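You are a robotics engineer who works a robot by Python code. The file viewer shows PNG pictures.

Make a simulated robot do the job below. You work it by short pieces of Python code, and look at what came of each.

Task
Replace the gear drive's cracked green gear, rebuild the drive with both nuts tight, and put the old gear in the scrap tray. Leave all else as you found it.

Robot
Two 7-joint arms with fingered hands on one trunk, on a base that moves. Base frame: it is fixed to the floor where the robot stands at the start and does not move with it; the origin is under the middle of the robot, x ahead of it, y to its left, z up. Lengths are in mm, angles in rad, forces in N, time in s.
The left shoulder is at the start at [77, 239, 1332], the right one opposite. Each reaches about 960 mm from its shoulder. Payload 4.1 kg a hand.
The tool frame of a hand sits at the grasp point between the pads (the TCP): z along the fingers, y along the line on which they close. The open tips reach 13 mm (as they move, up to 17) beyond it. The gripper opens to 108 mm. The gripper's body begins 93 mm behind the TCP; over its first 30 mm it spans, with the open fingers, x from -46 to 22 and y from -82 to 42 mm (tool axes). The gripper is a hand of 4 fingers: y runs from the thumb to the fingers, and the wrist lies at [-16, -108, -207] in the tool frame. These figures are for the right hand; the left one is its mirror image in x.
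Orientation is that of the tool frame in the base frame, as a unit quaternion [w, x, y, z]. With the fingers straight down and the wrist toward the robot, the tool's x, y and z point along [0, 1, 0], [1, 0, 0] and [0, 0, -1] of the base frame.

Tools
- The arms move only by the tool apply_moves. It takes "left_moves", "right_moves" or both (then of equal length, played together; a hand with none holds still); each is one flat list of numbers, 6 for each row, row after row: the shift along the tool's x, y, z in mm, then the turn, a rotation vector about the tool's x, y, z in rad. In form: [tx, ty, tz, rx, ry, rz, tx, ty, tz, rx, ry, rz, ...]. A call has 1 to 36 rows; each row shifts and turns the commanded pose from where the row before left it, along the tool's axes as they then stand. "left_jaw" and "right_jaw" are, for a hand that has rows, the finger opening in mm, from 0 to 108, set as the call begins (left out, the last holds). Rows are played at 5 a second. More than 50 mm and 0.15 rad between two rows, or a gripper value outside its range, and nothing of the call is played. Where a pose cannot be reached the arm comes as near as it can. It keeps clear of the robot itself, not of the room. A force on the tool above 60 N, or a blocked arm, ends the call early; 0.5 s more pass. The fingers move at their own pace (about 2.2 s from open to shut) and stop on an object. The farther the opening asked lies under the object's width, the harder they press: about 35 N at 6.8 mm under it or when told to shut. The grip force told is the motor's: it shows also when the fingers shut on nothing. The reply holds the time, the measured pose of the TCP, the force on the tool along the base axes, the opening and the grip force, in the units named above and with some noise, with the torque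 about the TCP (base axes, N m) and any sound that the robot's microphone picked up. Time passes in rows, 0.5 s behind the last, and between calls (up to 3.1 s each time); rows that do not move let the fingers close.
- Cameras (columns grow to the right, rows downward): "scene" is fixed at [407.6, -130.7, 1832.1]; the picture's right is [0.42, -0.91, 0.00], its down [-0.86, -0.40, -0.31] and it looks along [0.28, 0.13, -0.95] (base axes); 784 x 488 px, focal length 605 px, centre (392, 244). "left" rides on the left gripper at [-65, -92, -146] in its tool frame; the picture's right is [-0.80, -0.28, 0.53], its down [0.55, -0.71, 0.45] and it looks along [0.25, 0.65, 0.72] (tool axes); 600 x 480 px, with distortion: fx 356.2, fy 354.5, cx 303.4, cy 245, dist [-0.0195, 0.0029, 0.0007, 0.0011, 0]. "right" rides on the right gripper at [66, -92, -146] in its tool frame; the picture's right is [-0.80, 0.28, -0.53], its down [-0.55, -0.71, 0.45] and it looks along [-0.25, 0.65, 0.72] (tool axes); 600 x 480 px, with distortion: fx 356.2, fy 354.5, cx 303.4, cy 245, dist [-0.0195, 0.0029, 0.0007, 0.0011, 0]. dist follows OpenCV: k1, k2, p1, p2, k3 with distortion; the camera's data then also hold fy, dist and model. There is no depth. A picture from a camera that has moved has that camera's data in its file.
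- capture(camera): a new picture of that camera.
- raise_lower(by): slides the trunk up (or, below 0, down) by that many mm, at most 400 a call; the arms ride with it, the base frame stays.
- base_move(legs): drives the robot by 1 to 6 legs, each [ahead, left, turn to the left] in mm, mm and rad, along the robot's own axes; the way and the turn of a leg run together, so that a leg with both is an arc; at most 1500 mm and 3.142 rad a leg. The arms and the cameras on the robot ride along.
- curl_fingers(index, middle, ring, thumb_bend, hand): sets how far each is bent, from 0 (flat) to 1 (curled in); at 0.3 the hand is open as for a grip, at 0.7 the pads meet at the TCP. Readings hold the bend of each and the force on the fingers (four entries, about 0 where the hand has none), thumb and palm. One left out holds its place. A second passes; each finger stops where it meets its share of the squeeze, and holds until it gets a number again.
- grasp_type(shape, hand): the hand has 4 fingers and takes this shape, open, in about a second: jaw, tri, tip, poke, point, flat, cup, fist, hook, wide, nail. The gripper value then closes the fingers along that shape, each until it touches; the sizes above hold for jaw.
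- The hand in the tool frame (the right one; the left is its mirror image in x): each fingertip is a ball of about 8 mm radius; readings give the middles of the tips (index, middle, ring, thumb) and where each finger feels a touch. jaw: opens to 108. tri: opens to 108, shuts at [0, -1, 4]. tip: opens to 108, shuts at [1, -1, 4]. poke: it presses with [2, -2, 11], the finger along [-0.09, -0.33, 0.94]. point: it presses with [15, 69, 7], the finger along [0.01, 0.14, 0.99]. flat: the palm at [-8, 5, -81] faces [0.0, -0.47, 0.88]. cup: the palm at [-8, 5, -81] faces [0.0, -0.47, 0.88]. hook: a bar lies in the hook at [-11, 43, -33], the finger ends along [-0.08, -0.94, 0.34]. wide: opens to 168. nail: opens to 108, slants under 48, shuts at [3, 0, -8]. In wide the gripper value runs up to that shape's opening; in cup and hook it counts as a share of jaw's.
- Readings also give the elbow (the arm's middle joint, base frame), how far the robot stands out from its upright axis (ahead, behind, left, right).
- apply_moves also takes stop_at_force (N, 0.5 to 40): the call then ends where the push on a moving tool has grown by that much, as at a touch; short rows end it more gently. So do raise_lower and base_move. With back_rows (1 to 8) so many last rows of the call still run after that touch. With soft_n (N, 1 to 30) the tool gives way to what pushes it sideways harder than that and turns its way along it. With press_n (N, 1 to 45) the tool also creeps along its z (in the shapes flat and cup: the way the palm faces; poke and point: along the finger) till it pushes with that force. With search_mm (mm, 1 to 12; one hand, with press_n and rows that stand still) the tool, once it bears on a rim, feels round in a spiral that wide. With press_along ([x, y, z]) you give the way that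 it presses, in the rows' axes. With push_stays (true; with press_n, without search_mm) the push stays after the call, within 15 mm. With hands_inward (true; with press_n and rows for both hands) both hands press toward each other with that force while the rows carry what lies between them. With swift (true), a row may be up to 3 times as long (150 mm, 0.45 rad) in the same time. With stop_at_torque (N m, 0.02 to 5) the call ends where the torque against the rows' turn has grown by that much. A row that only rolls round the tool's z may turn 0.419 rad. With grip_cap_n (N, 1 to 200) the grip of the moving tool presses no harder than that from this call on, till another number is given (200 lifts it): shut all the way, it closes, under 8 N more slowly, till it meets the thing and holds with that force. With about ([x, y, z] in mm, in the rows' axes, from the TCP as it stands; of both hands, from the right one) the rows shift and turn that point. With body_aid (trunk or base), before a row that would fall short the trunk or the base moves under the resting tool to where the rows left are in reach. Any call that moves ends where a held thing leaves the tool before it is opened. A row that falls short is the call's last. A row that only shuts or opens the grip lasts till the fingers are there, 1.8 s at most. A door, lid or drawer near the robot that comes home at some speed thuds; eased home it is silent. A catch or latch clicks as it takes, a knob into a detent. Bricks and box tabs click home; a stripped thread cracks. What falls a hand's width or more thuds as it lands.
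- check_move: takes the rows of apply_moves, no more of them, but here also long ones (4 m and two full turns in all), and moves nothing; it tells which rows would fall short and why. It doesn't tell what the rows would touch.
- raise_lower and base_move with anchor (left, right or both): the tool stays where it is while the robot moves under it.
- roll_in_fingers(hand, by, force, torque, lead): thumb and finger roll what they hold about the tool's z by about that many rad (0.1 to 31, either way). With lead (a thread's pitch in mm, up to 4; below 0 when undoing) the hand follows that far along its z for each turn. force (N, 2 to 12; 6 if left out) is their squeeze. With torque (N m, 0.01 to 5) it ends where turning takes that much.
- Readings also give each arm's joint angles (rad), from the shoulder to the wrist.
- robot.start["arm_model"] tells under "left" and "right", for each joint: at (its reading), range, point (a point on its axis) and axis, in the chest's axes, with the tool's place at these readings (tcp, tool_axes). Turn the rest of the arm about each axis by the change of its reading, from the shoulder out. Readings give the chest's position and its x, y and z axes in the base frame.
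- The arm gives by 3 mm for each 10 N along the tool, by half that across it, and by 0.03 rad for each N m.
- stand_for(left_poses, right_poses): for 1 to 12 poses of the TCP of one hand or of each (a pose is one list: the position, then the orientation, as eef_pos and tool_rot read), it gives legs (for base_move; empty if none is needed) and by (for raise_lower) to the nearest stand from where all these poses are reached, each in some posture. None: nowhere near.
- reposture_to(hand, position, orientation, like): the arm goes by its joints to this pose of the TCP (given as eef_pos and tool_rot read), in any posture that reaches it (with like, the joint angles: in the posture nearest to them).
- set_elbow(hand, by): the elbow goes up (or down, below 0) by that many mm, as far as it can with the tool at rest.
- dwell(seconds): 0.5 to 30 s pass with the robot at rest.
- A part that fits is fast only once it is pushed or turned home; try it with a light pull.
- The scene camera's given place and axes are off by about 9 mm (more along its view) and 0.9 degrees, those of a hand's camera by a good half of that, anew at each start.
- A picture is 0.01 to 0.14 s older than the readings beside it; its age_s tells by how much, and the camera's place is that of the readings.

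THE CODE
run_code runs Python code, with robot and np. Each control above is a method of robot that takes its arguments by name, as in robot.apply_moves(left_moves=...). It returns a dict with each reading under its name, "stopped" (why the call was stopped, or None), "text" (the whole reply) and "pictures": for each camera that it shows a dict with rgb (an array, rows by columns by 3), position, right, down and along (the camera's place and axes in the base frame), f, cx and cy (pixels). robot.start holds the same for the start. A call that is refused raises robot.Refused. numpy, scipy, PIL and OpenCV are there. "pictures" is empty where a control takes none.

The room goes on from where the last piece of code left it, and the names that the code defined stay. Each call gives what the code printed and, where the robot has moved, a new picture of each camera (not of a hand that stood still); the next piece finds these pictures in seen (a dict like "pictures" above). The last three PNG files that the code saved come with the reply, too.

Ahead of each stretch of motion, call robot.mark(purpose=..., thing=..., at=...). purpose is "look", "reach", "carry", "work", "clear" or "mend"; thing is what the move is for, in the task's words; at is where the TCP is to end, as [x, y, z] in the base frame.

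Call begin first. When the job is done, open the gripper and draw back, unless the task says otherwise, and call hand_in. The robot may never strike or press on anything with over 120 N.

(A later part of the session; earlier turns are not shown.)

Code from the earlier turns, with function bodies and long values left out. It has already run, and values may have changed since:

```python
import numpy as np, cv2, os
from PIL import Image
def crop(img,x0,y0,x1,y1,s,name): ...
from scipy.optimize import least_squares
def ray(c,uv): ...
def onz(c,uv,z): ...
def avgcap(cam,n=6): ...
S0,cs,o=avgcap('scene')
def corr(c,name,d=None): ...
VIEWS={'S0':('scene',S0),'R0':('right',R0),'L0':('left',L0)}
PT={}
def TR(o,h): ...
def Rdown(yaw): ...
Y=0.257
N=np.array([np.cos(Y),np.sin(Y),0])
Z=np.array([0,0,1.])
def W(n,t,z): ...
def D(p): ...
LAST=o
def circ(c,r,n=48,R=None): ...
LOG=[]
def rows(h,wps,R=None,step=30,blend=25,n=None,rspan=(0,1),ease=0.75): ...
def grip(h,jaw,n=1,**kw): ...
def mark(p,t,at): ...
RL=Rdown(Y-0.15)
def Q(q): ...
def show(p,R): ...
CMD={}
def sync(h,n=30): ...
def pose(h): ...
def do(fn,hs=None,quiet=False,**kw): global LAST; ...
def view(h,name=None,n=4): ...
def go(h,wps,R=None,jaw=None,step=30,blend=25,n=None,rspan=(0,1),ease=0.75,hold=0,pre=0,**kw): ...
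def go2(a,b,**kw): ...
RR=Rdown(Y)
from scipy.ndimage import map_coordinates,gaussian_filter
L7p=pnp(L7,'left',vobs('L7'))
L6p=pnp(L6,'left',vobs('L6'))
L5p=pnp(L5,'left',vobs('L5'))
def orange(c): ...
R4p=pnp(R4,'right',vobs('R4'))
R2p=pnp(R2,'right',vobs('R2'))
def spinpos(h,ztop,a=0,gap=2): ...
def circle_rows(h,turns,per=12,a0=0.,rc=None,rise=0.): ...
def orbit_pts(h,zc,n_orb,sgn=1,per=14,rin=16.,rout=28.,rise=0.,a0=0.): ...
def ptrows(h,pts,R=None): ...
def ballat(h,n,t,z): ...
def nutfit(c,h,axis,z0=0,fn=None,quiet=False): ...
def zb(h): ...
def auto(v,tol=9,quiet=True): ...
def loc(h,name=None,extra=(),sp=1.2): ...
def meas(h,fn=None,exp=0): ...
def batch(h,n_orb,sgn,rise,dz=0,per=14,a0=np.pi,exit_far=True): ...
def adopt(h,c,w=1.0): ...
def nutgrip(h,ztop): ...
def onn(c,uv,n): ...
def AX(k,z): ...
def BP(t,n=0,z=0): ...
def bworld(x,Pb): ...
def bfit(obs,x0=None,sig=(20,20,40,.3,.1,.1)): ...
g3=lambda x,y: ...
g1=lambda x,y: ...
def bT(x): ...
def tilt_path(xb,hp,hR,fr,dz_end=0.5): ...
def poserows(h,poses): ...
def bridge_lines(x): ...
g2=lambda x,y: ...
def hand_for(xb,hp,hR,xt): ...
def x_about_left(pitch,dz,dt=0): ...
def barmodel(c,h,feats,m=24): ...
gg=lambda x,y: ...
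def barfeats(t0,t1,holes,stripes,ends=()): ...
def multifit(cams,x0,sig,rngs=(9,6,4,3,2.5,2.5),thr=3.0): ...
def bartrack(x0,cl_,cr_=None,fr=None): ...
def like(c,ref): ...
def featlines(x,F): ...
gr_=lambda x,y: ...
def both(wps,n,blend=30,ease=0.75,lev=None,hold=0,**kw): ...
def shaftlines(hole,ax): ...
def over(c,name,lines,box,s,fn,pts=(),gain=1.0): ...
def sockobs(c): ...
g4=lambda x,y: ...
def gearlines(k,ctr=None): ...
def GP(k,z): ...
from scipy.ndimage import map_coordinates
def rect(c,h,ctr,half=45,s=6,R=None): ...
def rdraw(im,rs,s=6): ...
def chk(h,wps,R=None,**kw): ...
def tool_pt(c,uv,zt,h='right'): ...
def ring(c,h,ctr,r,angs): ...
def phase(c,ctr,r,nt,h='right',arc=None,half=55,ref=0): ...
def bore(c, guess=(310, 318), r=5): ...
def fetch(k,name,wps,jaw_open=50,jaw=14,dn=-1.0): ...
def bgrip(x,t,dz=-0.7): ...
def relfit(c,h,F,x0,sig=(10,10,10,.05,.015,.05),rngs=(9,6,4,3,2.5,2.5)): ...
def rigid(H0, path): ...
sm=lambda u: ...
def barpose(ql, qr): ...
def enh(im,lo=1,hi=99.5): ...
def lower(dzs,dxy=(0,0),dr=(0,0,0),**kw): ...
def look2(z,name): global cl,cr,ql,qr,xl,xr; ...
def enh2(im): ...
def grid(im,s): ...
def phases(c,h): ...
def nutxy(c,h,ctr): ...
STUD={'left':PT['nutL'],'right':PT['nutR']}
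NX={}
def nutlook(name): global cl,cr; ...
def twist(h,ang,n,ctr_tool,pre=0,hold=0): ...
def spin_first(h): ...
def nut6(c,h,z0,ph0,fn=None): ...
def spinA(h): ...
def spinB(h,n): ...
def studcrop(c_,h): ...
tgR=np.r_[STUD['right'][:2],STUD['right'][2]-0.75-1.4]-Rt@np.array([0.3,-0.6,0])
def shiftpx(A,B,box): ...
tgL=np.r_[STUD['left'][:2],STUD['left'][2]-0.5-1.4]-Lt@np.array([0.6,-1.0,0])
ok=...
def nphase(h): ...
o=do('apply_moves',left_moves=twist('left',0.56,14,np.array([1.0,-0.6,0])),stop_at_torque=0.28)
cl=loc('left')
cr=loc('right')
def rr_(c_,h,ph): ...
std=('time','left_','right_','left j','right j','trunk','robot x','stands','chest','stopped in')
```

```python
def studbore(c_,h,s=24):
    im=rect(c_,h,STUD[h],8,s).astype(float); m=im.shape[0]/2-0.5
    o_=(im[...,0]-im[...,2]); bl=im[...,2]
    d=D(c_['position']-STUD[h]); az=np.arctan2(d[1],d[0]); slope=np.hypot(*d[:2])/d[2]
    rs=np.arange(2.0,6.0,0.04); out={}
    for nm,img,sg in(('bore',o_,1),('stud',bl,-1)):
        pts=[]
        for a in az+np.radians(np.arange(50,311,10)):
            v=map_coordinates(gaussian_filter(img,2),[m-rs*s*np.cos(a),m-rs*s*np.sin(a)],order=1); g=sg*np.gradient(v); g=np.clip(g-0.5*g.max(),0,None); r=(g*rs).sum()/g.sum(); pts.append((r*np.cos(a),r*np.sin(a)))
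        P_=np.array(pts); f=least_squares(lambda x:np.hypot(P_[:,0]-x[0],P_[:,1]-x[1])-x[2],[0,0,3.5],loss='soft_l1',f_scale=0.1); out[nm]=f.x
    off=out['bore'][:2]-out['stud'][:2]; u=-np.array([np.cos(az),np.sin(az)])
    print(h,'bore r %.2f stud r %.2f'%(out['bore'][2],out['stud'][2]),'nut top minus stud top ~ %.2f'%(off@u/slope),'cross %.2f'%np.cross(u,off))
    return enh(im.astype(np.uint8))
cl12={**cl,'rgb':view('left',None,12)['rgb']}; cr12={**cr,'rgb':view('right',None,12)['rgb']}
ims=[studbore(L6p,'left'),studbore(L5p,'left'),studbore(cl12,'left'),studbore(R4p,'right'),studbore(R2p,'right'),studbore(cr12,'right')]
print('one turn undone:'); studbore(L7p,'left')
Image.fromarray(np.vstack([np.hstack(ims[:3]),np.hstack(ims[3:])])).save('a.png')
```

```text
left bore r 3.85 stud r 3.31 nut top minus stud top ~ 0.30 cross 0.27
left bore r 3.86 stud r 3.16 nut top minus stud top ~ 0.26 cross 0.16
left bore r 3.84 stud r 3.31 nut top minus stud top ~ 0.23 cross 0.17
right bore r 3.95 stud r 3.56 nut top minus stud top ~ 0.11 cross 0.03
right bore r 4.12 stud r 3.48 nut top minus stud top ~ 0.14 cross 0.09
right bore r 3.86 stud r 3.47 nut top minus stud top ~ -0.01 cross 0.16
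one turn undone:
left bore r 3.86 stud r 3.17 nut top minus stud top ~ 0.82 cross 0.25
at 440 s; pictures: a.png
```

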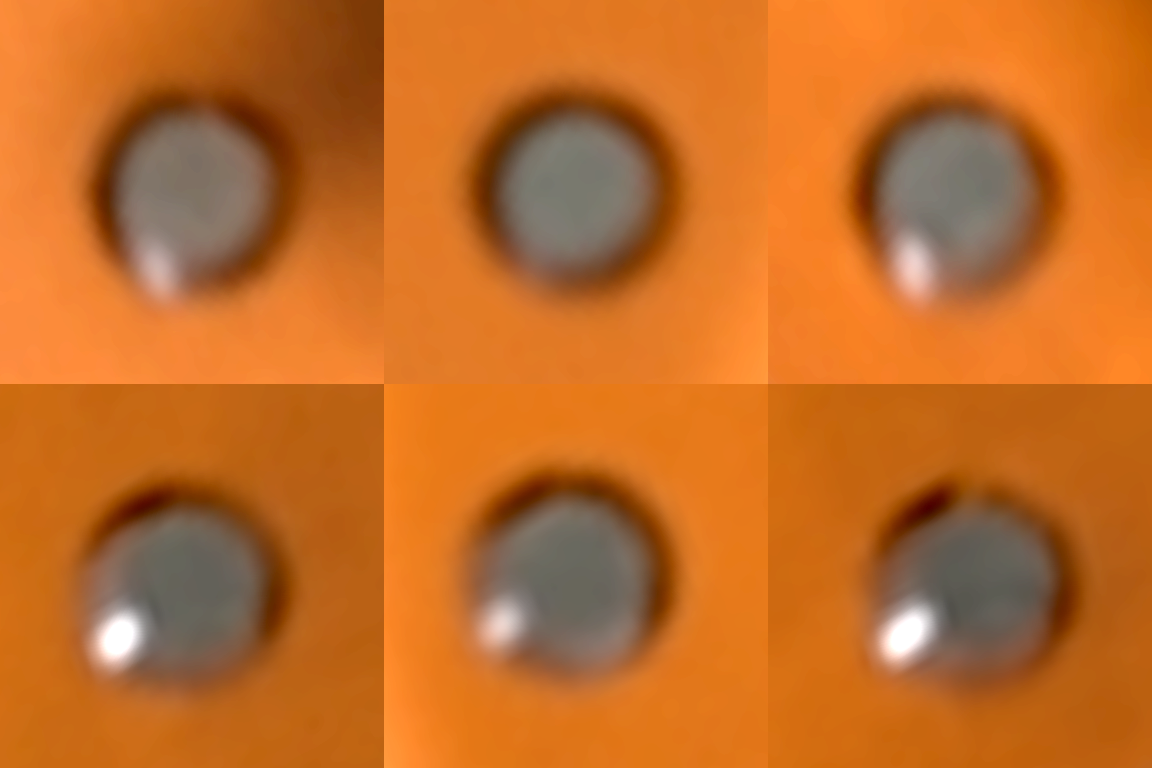

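```python
cs,_,_=avgcap('scene',6); cc=corr(cs,'scene')
crop(cs['rgb'],470,40,590,135,8,'a.png')
for uv in((492.5,53.5),(574,64.5),(568,113),(483.5,100)): print(D(onz(cc,uv,816)))
print({k:D(v).round(1).tolist() for k,v in PT.items() if k.lower().startswith(('tr','sc'))})
for yaw in(0,0.3,0.6,-0.3):
    for nn in(1037,):
        r=robot.check_move(right_moves=rows('right',[W(700,-450,930),W(nn,-356,880),W(nn,-356,806)],R=Rdown(Y+yaw),n=14)); print(yaw,r['text'].split('fingertips')[0][:420])
```

```text
[1088.42 -275.42  816.  ]
[1092.67 -432.89  816.  ]
[ 985.47 -432.47  816.  ]
[ 983.72 -273.13  816.  ]
{'scBL': [722.5, -72.7, 788.1], 'scFL': [604.0, -72.6, 788.2], 'scFR': [603.5, -415.7, 788.1], 'scBR': [721.5, -415.8, 788.2]}
0 every row is in reach
right 
0.3 every row is in reach
right 
0.6 right hand would fall short: row 13, 14 (row 13: the arm is stretched; short by 24.0 mm and 0.035 rad; the last pose is in reach with the trunk moved by -50.0 mm; with body_aid the robot looks for a place from which the rows are in reach)
right 
-0.3 every row is in reach
right
at 440 s; pictures: scene, a.png
```

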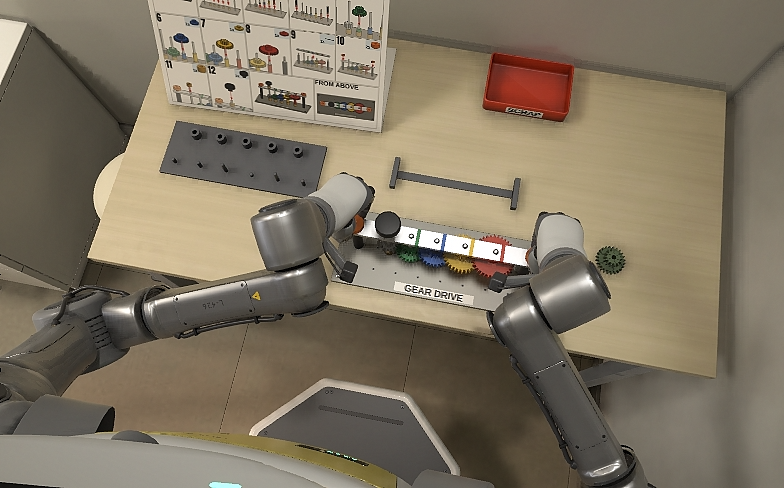

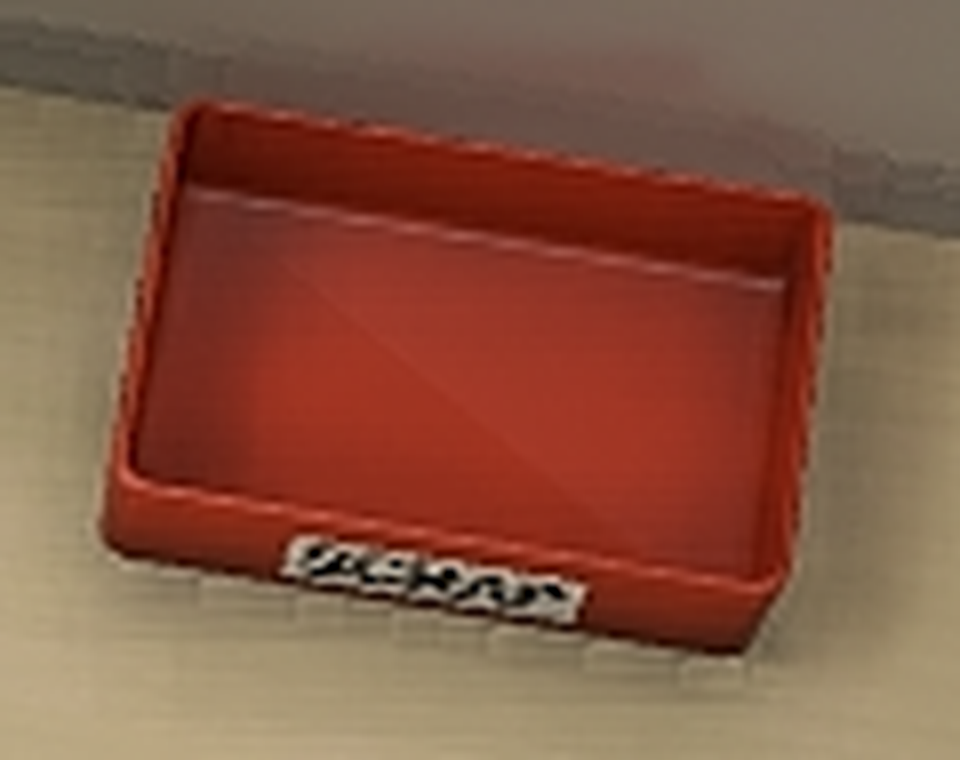

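```python
def tool_onx(c,uv,x,h='right'):
    cc=corr(c,h); d=c['tR'].T@ray(cc,uv); o_=c['tR'].T@(cc['position']-c['tp']); return (o_+d*(x-o_[0])/d[0]).round(0)
c_=VIEWS['nt_r2'][1]
for nm,uv,x in(('thumb DIP pin',(292,383),6),('thumb IP pin',(329,365),9),('index DIP pin',(329,247),9),('index PIP pin',(352,213),14)): print(nm,tool_onx(c_,uv,x))
crop(c_['rgb'],260,170,440,430,5,'a.png')
```

```text
thumb DIP pin [  6. -42. -17.]
thumb IP pin [  9. -42. -48.]
index DIP pin [  9.  36. -16.]
index PIP pin [ 14.  41. -42.]
at 440 s; pictures: a.png
```

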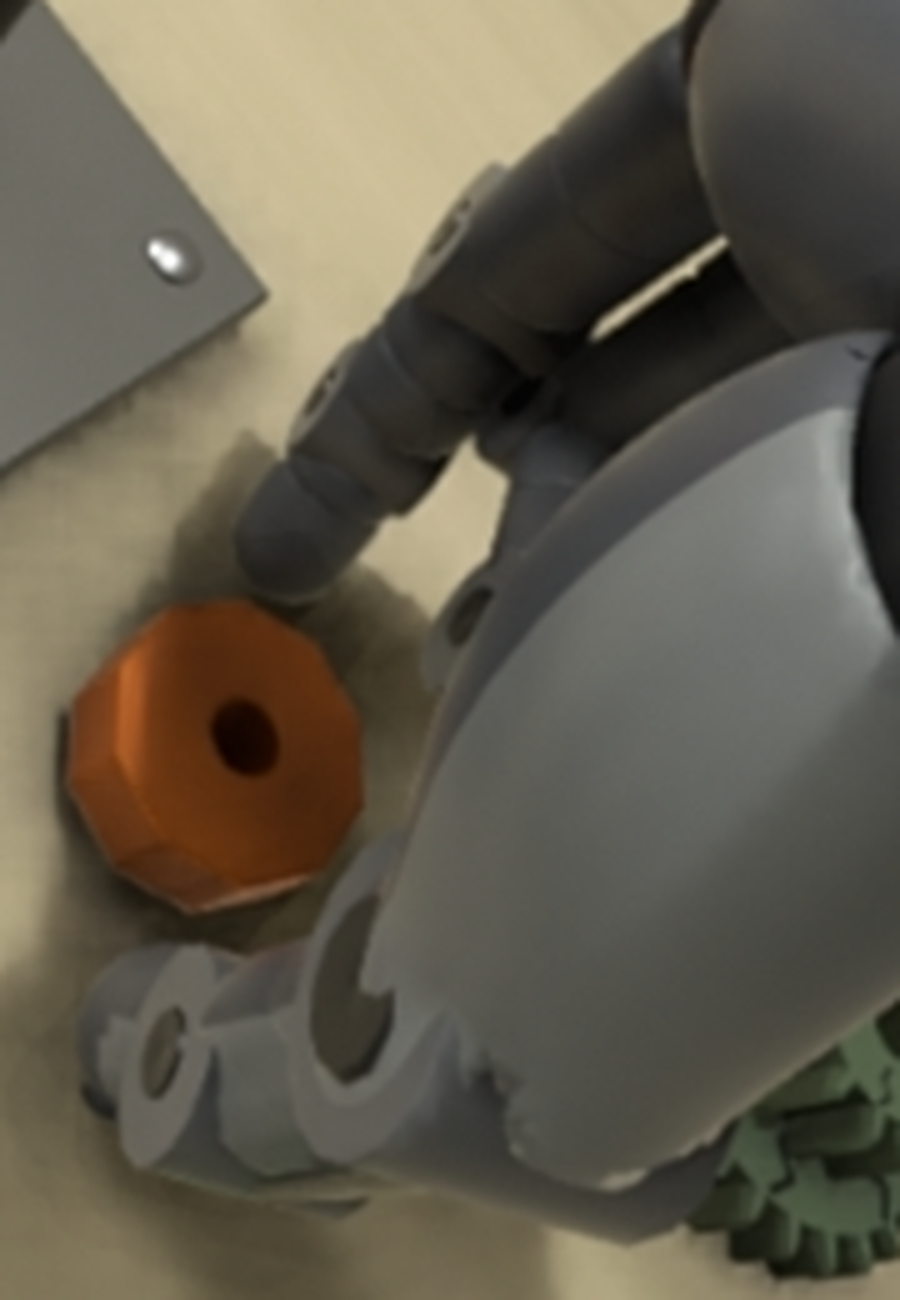

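```python
pl,_=pose('left'); pr,_=pose('right')
tgt=W(722.6,-541.8,804.4)
mark('reach','cracked green gear',tgt)
o=go2(dict(wps=[pl+60*Z,W(590,40,1000)],R=RL,jaw=50,blend=35,step=26,pre=2,rspan=(0.2,1)),dict(wps=[pr+40*Z,tgt+np.array([0,0,110.]),tgt],R=RR,jaw=50,blend=30,step=26,pre=2))
cr=view('right','og'); b=bore(cr); X=tool_pt(cr,b,-0.5); print(b,X,D(LAST['right_elbow']))
cs,_,_=avgcap('scene',6)
crop(cs['rgb'],320,195,560,330,5,'a.png')
```

```text
t 445.3 stopped: None
  left ntz [603.02  15.02 992.2 ] rot(n,t,z) [  -2   -1 -193] F(n,t,z) [-0.31  0.8  -0.7 ] Tq [ 0.03  0.   -0.01] w 50.6 g 0.0
    ff [0.0, 0.1, 0.0, 0.0, 0.0, 0.0] tips [[-0.3, 33.1, 3.9], [10.7, -3.9, -51.2], [26.7, -7.9, -58.5], [3.1, -33.1, 3.2]] q [-0.077, -0.138, -0.466, 2.513, -0.276, -1.841, 0.021]
  right ntz [ 723.37 -540.52  837.  ] rot(n,t,z) [2 1 1] F(n,t,z) [ 0.17 -0.15 -0.1 ] Tq [ 0.01 -0.01 -0.01] w 51.2 g 0.2
    ff [0.0, 0.0, 0.1, 0.0, 0.0, 0.0] tips [[-0.2, 33.0, 3.5], [-9.6, -3.4, -50.3], [-26.8, -8.1, -60.8], [-4.0, -33.0, 3.0]] q [-0.07, 0.705, -0.246, 1.923, 0.386, -1.033, 0.464]
  > left hand out of reach, approached as far as the arm can: row 15 (row 15: the arm would meet the robot's body; short by 4.0 mm and 0.0 rad)
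  > left joints allow a turn about the tool's z of: [0.0, 0.0]
  > right joints allow a turn about the tool's z of: [3.665, -3.84]
  CMD left [ 590.   40. 1000.] rot [   0.   -0. -150.]
  CMD right [ 722.6 -541.8  804.4] rot [-0. -0.  0.]
[314.5 313. ] [-2.18  4.32 -0.5 ] [ 274.66 -605.71 1035.6 ]
at 445 s; pictures: scene, right, left, a.png
```

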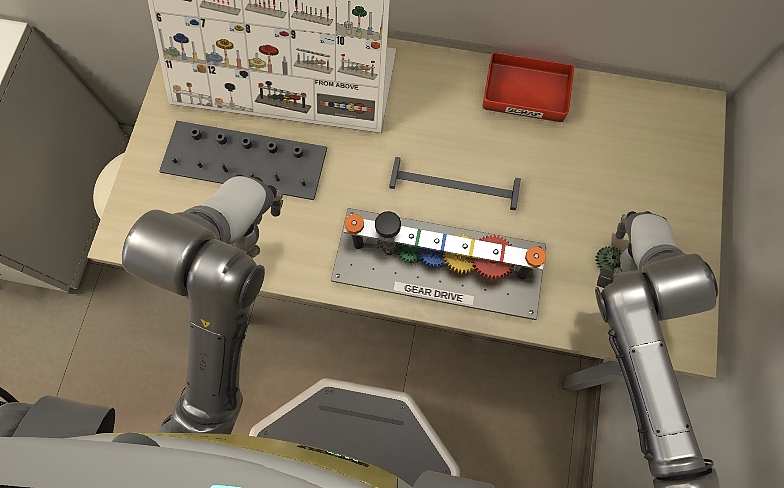

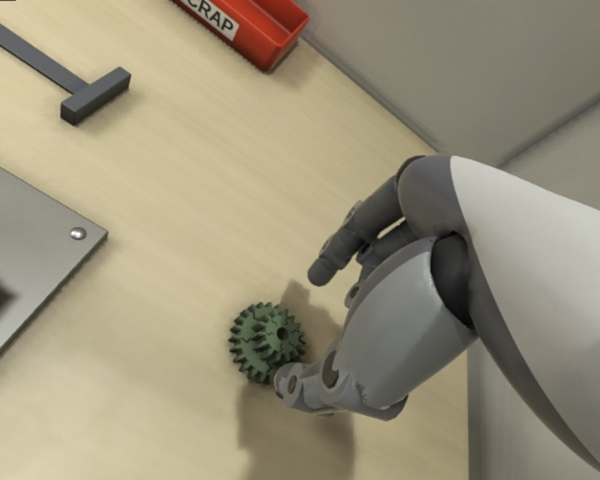

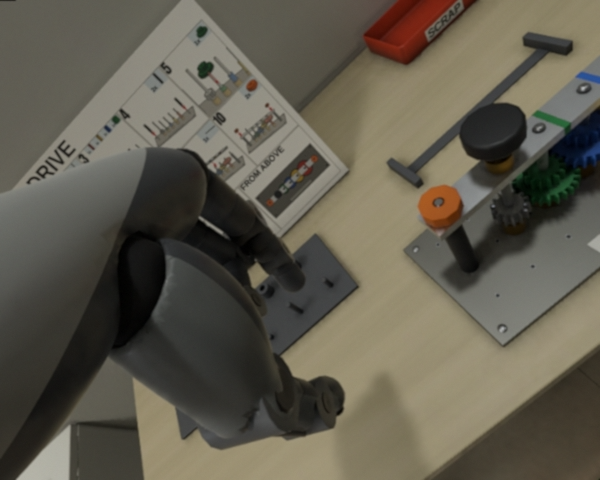

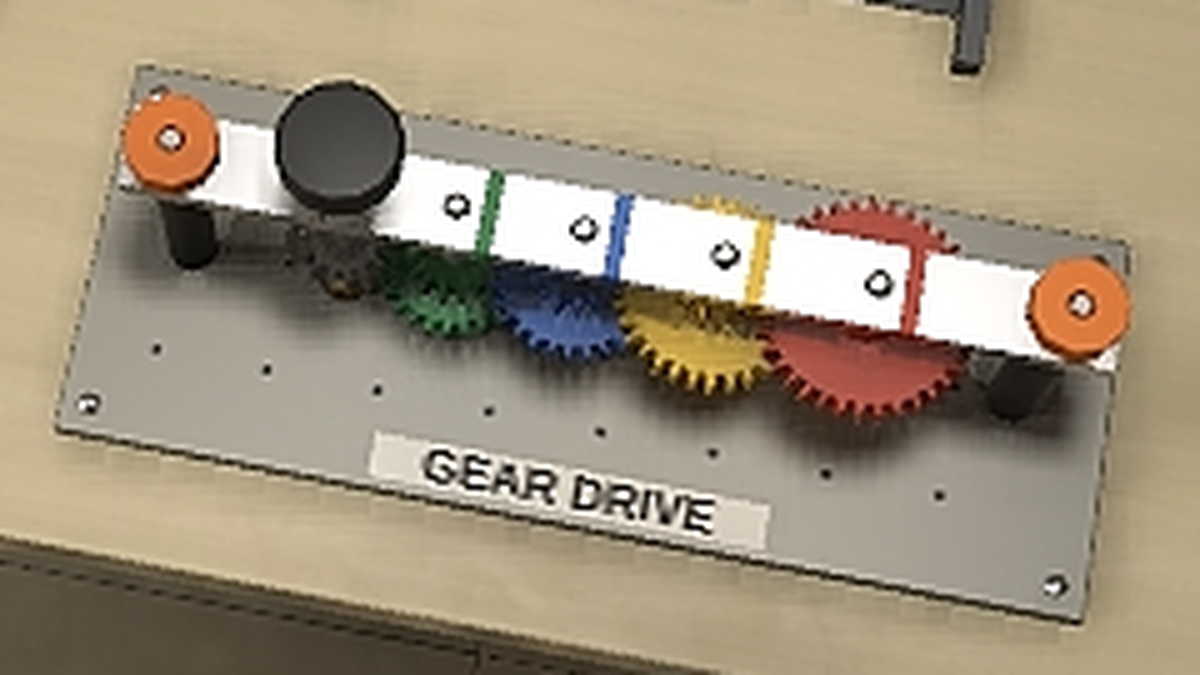

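```python
sync('right'); CMD['left']=TR(LAST,'left'); print(show(*CMD['right']),D(LAST['left_elbow']))
cr=view('right','og'); G=onz(corr(cr,'right'),(282.5,333.5),804.9); print(D(G))
tgt=np.r_[((G+W(722.7,-541.9,0))/2)[:2],804.4]+0.4*N
mark('reach','cracked green gear',tgt)
o=go('right',[tgt],R=RR,n=4)
cr=view('right','og'); b=bore(cr); X=tool_pt(cr,b,-0.5); print(b,X)
assert np.hypot(*X[:2])<2.5
o=grip('right',0,n=4,grip_cap_n=10)
cr=view('right','og2'); print(bore(cr))
```

```text
[ 722.8  -540.53  836.81] rot [-0. -0.  0.] [266.78  48.07 954.1 ]
[ 723.97 -541.96  804.9 ]
t 447.0 stopped: None
  right ntz [ 724.65 -542.72  804.2 ] rot(n,t,z) [2 1 1] F(n,t,z) [ 0.08  0.29 -0.1 ] Tq [-0.01 -0.02  0.02] w 51.2 g 0.1
    ff [0.1, 0.0, 0.1, 0.0, 0.1, 0.0] tips [[-0.2, 33.0, 3.5], [-9.6, -3.4, -50.3], [-26.8, -8.1, -60.8], [-4.0, -33.0, 3.0]] q [-0.068, 0.67, -0.265, 1.836, 0.361, -0.958, 0.44]
  > right joints allow a turn about the tool's z of: [3.665, -3.84]
  CMD right [ 723.73 -541.93  804.4 ] rot [0. 0. 0.]
[307.75 317.75] [ 0.77 -0.48 -0.5 ]
t 449.1 stopped: None
  right ntz [ 724.72 -542.84  804.2 ] rot(n,t,z) [2 1 1] F(n,t,z) [0.1  0.39 1.5 ] Tq [-0.02  0.04  0.  ] w 27.1 g 9.3
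    ff [8.2, 0.1, 0.0, 0.0, 7.4, 0.1] tips [[0.7, 19.6, 4.3], [-8.7, -2.9, -58.9], [-26.7, -7.7, -68.1], [-0.4, -22.8, 2.8]] q [-0.068, 0.67, -0.265, 1.836, 0.361, -0.958, 0.44]
  > left_mean force: [0.24, -0.08, 0.03]
  > right_mean force: [-0.04, -0.05, 0.01]
  > right_touch: [[-0.7, 14.3, 3.9], -, -, [-2.6, -16.7, 2.9]]
  > right joints allow a turn about the tool's z of: [3.665, -3.84]
  CMD right [ 723.73 -541.93  804.4 ] rot [0. 0. 0.]
[308.5  321.25]
at 449 s; pictures: scene, right
```

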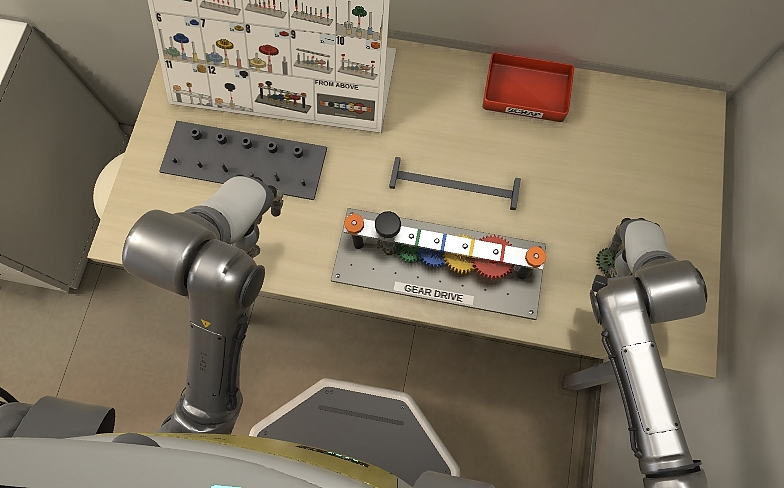

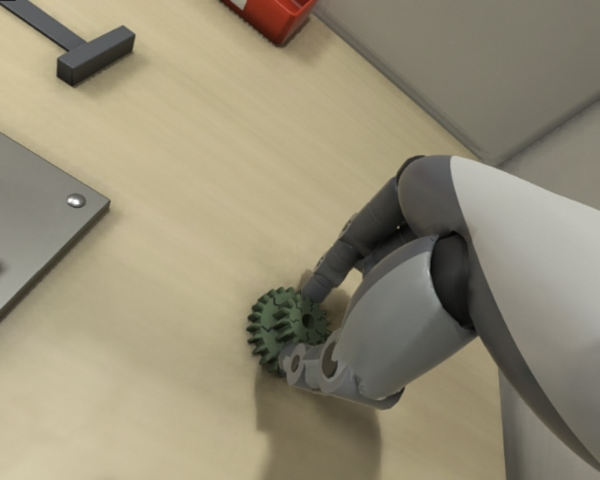

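```python
p,R=pose('right'); wp=[p+68*Z,W(1040.5,-358,880),W(1040.5,-358,846)]
print(robot.check_move(right_moves=rows('right',wp+[W(1040.5,-358,803)],R=RR,step=32,blend=30))['text'].split('\n')[0])
mark('carry','cracked green gear',W(1040.5,-358,807))
o=go('right',wp,R=RR,step=32,blend=32)
cr=view('right','og3'); print(D(LAST['right_elbow']))
rim=[W(985,-274,816),W(1090,-275,816),W(1091,-433,816),W(985,-433,816),W(985,-274,816)]
over(cr,'right',[np.array(rim),circ(W(1040.5-1.5,-358,784),26)],(100,130,520,480),2.6,'a.png',gain=1.3)
```

```text
every row is in reach
t 454.4 stopped: None
  right ntz [1042.96 -360.34  847.  ] rot(n,t,z) [-1  2  1] F(n,t,z) [ 0.14 -0.24  0.  ] Tq [-0.02  0.01  0.03] w 24.5 g 10.4
    ff [10.3, 0.1, 0.1, 0.1, 9.3, 0.0] tips [[0.5, 18.1, 5.0], [-9.2, -1.2, -63.0], [-27.2, -3.7, -71.1], [-0.8, -21.7, 2.3]] q [0.867, 0.271, -0.517, 0.703, 0.384, -0.81, 0.45]
  > right_touch: [[-0.6, 13.8, 4.3], -, -, [-1.8, -16.7, 3.1]]
  > right joints allow a turn about the tool's z of: [0.698, -0.349]
  CMD right [1040.5 -358.   846. ] rot [0. 0. 0.]
[ 594.11 -399.74 1116.4 ]
at 454 s; pictures: scene, right, a.png
```

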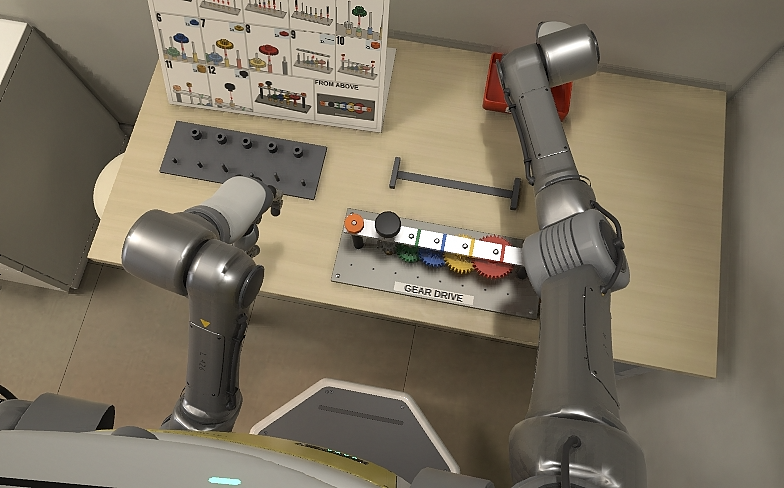

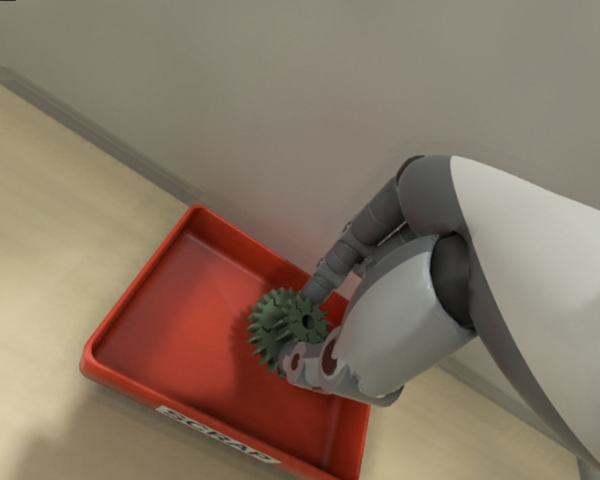

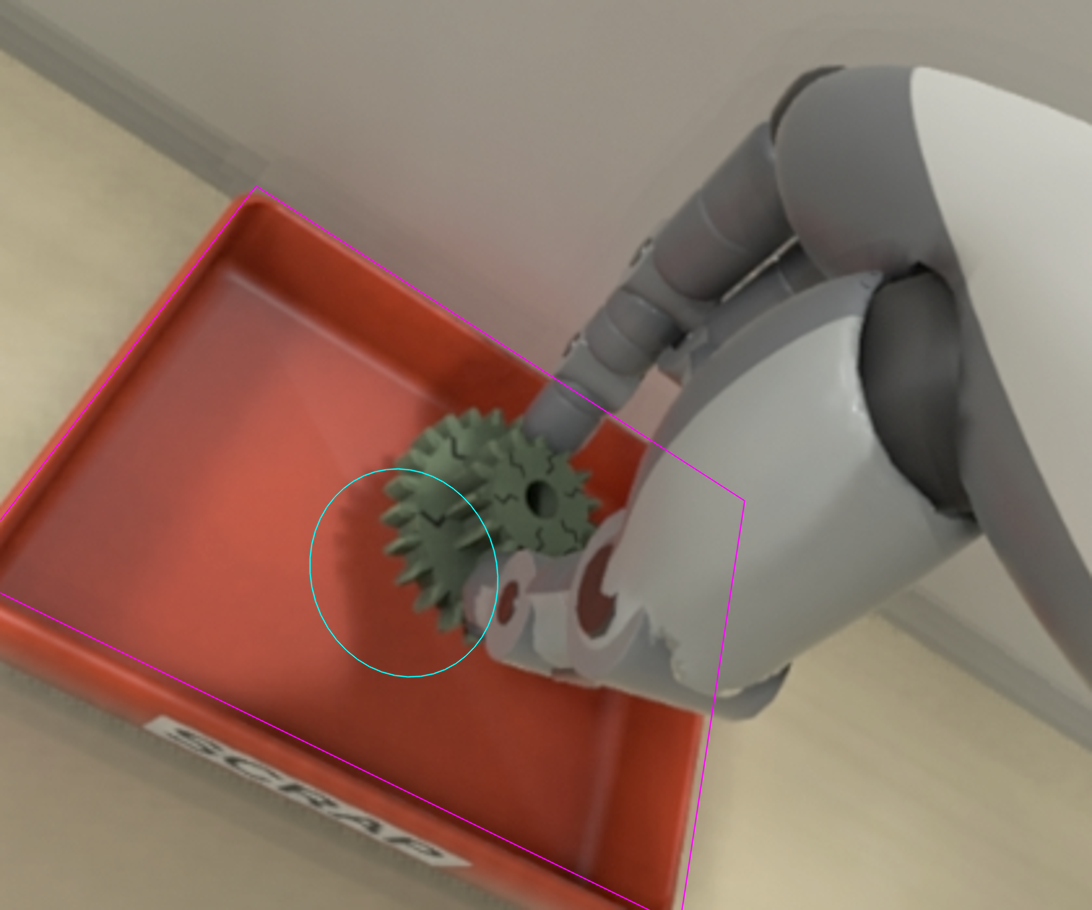

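```python
mark('carry','cracked green gear',W(1039,-357,807))
o=go('right',[W(1039,-357,814)],n=4)
o=go('right',[W(1039,-357,802)],n=6,ease=0,stop_at_force=2.0)
z=D(pose('right')[0])[2]; print(z)
assert o['stopped'] and z<811
p,R=pose('right'); end=W(800,-500,990)
wp=[p+75*Z,W(950,-410,950),end]
r=robot.check_move(right_moves=rows('right',wp,R=RR,step=32,blend=30)); print(r['text'].split('\n')[0])
mark('clear','cracked green gear',end)
o=go('right',wp,R=RR,jaw=38,step=30,blend=30,pre=3)
cs,_,_=avgcap('scene',6)
Image.fromarray(cs['rgb']).resize((1568,976),Image.LANCZOS).save('s.png')
```

```text
t 455.8 stopped: None
  right ntz [1040.11 -357.83  814.4 ] rot(n,t,z) [-1  2  1] F(n,t,z) [-0.63 -0.04 -0.3 ] Tq [ 0.03 -0.01 -0.03] w 27.5 g 4.5
    ff [4.9, 0.0, 0.0, 0.0, 4.2, 0.0] tips [[1.0, 17.4, 4.4], [-9.3, -3.0, -61.1], [-27.1, -5.3, -69.3], [-0.9, -24.6, 3.8]] q [0.901, 0.222, -0.541, 0.525, 0.41, -0.682, 0.428]
  > right_touch: [[-0.1, 13.0, 4.4], -, -, [-2.1, -18.1, 3.6]]
  > right joints allow a turn about the tool's z of: [0.349, -0.175]
  CMD right [1039. -357.  814.] rot [0. 0. 0.]
t 457.3 stopped: stopped in row 5 (right hand): the force on the tool changed by as much as was asked; the commanded pose now lies on the row's line, as far along as the tool got
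  right ntz [1040.08 -357.92  808.3 ] rot(n,t,z) [2 1 1] F(n,t,z) [ 0.67 -0.59  0.5 ] Tq [-0.02 -0.01 -0.02] w 26.0 g 6.1
    ff [6.4, 0.0, 0.0, 0.0, 5.7, 0.1] tips [[1.0, 17.4, 4.4], [-8.6, -1.6, -62.3], [-27.2, -4.5, -70.4], [-1.0, -23.5, 2.9]] q [0.92, 0.208, -0.548, 0.468, 0.426, -0.646, 0.415]
  > right_touch: [[0.2, 14.0, 3.5], -, -, [-1.6, -16.8, 3.4]]
  > right joints allow a turn about the tool's z of: [0.349, -0.175]
  > stopped in row 5 (right hand): the force on the tool changed by as much as was asked; the commanded pose now lies on the row's line, as far along as the tool got
  CMD right [1039.52 -358.51  808.76] rot [ 2.7  2.4 -0.2]
808.7637779203669
every row is in reach
t 463.0 stopped: None
  right ntz [ 799.87 -500.03  990.4 ] rot(n,t,z) [2 1 1] F(n,t,z) [ 0.17 -0.15 -0.1 ] Tq [-0.    0.02  0.03] w 37.6 g 0.0
    ff [0.1, 0.0, 0.0, 0.1, 0.0, 0.1] tips [[1.0, 26.7, 5.1], [-10.0, -4.2, -51.7], [-27.3, -7.9, -59.8], [-2.4, -27.0, 2.7]] q [0.241, 0.681, -0.164, 2.044, 0.494, -1.475, 0.483]
  > right joints allow a turn about the tool's z of: [3.665, -3.84]
  CMD right [ 800. -500.  990.] rot [ 0. -0.  0.]
at 463 s; pictures: scene, right, s.png
```

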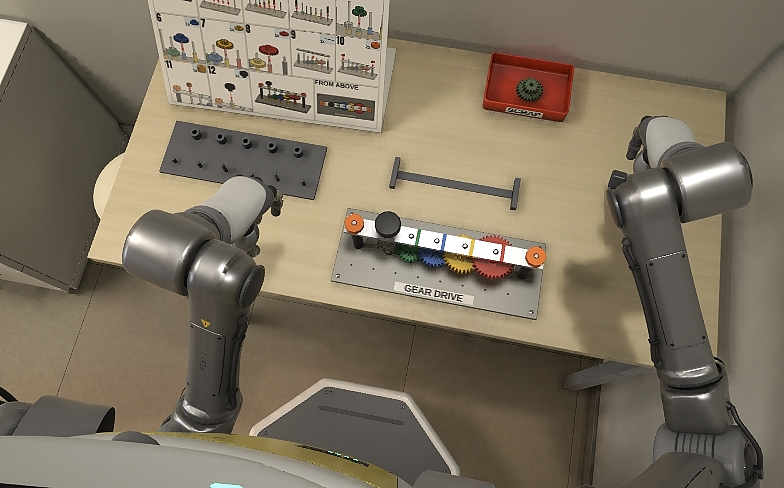

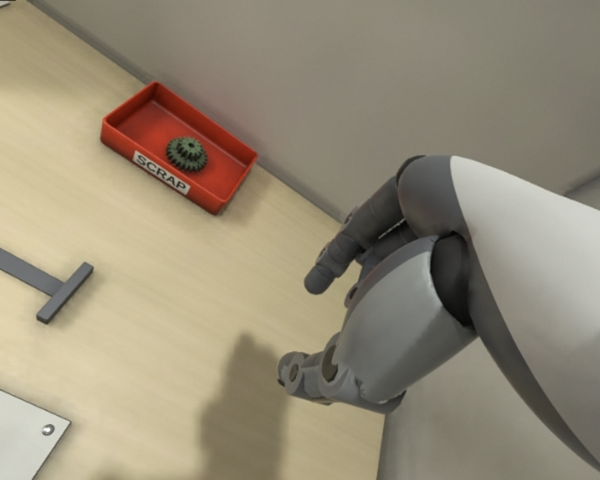

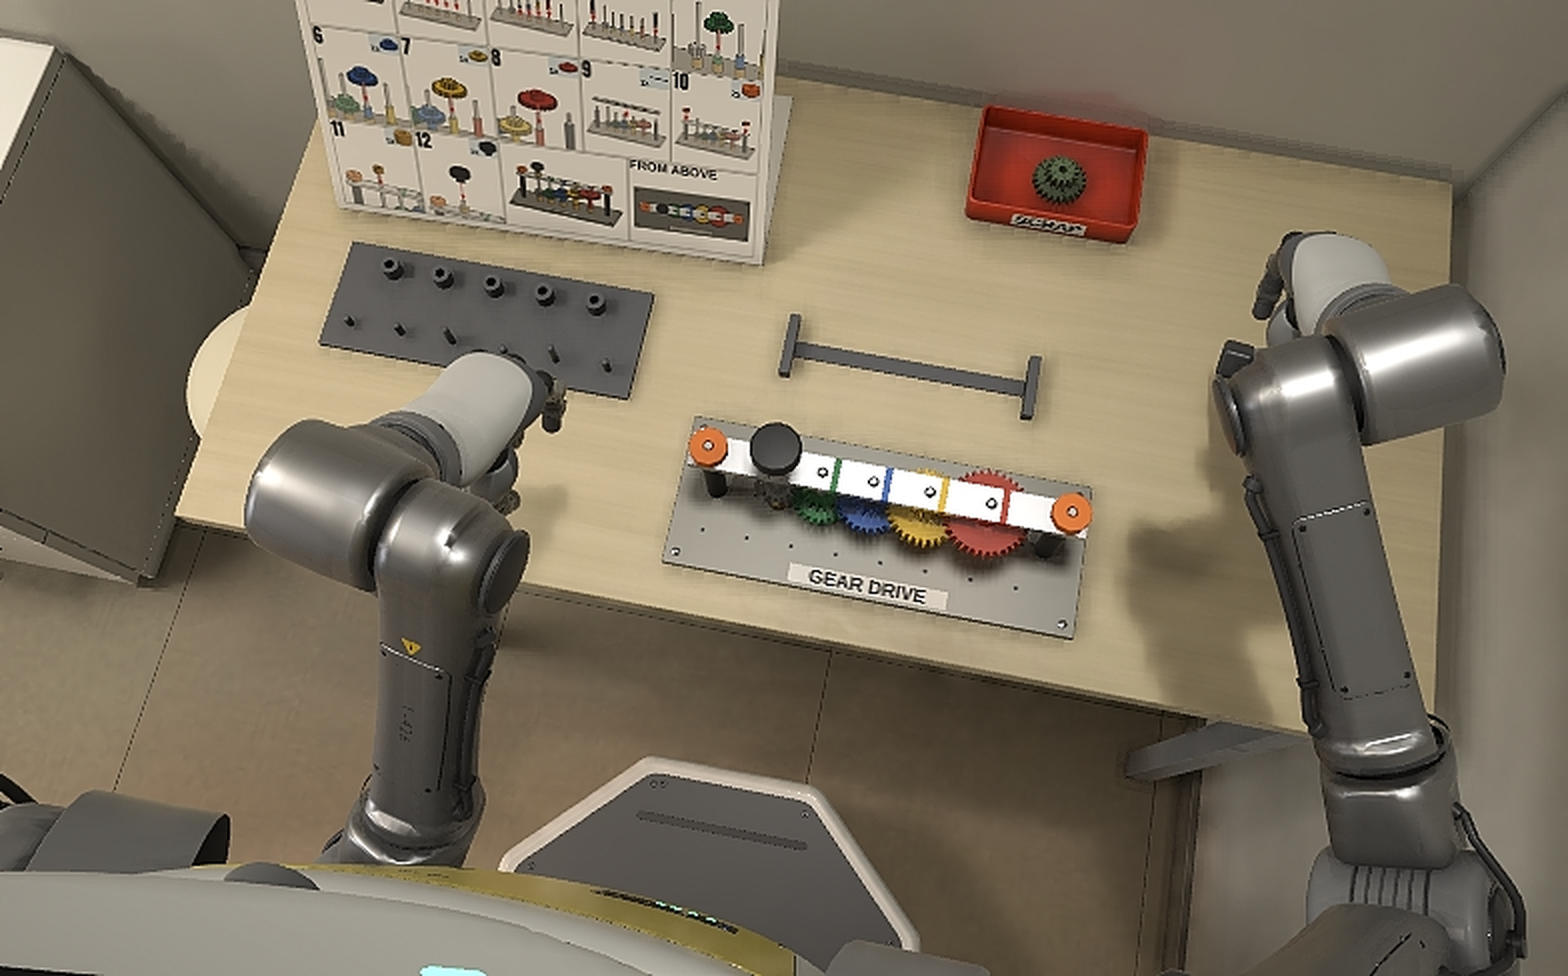

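```python
cc=corr(cs,'scene')
for nm,box,z in(('plate label',(398,278,470,304),789),('knob',(372,208,404,240),931),('left nut',(341,210,367,236),904),('right nut',(523,243,549,269),904),('bar stripes',(408,229,508,250),889),('rest',(385,152,525,212),790),('tray',(480,50,512,112),810),('peg board',(165,122,325,165),790),('sheet',(300,60,385,130),820)):
    d=shiftpx(S0['rgb'],cs['rgb'],box); u=np.array([(box[0]+box[2])/2,(box[1]+box[3])/2]); print(nm,D(onz(cc,u+d,z)-onz(cc,u,z))[:2])
cl=view('left',None,8)
crop(cl['rgb'],400,60,600,290,5,'a.png')
a=cv2.resize(S0['rgb'][195:330,320:560],None,fx=5,fy=5,interpolation=cv2.INTER_CUBIC); b=cv2.resize(cs['rgb'][195:330,320:560],None,fx=5,fy=5,interpolation=cv2.INTER_CUBIC)
Image.fromarray(np.vstack([a,b])).save('c.png')
print([l for fn,kw,o_ in LOG[-12:] for l in o_['text'].split('\n') if not l.startswith(std)], LAST['left_width'],LAST['right_width'])
```

```text
plate label [-0.04  0.03]
knob [0.01 0.03]
left nut [ 0.33 -0.05]
right nut [-0.41 -0.01]
bar stripes [0.02 0.11]
rest [-0.   -0.02]
tray [ 0.06 -0.03]
peg board [-0.01 -0.02]
sheet [-0. -0.]
["left hand out of reach, approached as far as the arm can: row 15 (row 15: the arm would meet the robot's body; short by 4.0 mm and 0.0 rad)"] 50.6 37.6
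at 463 s; pictures: a.png, c.png
```

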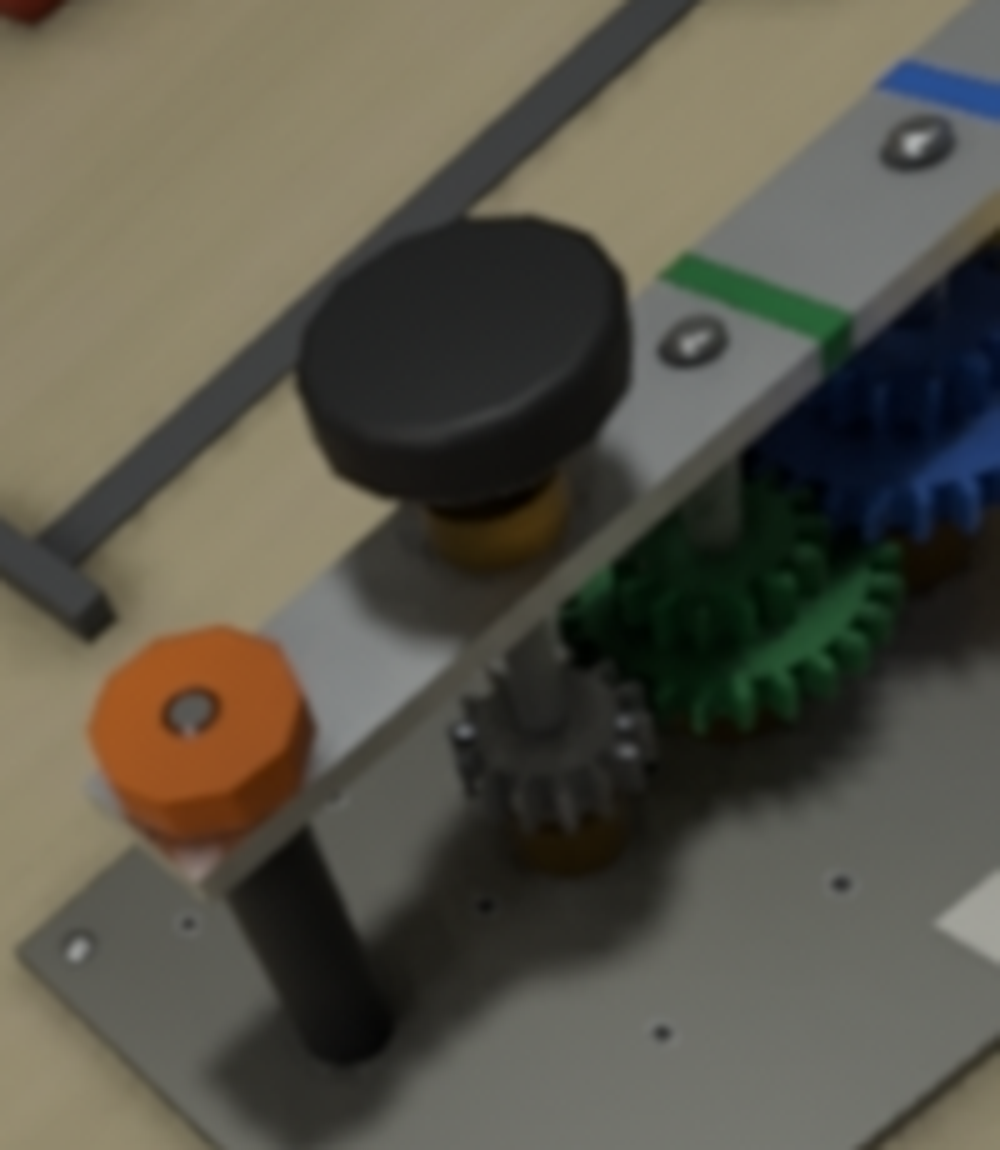

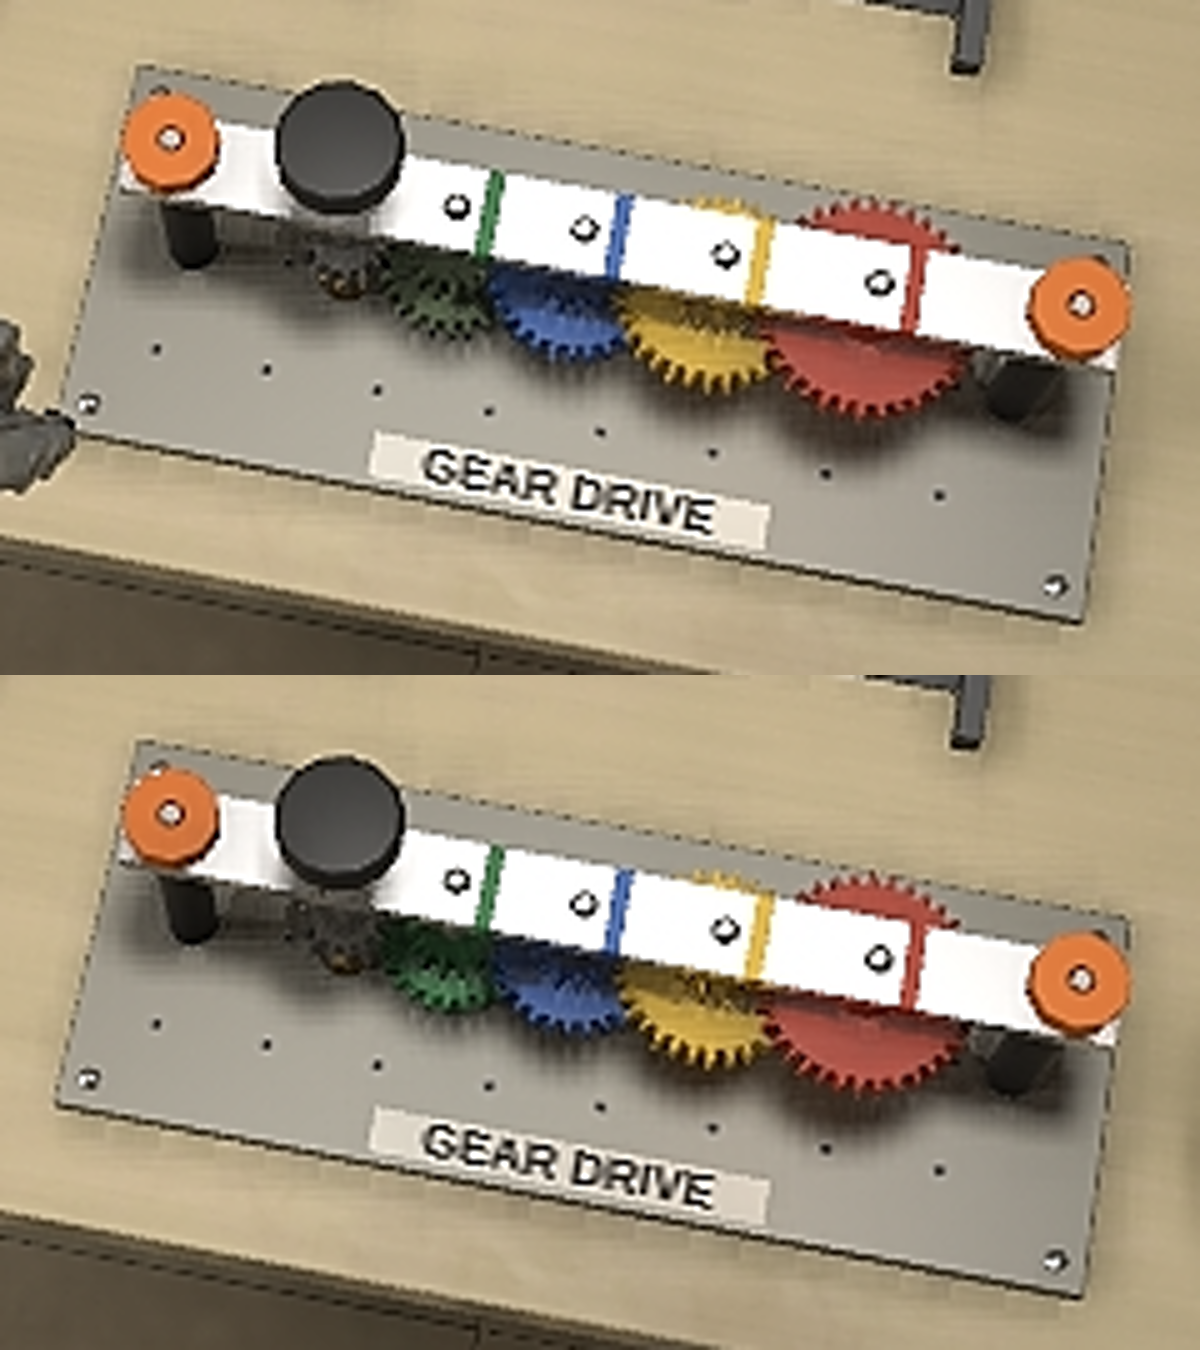

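Request:
hand_in()

```text
Handed in.
```

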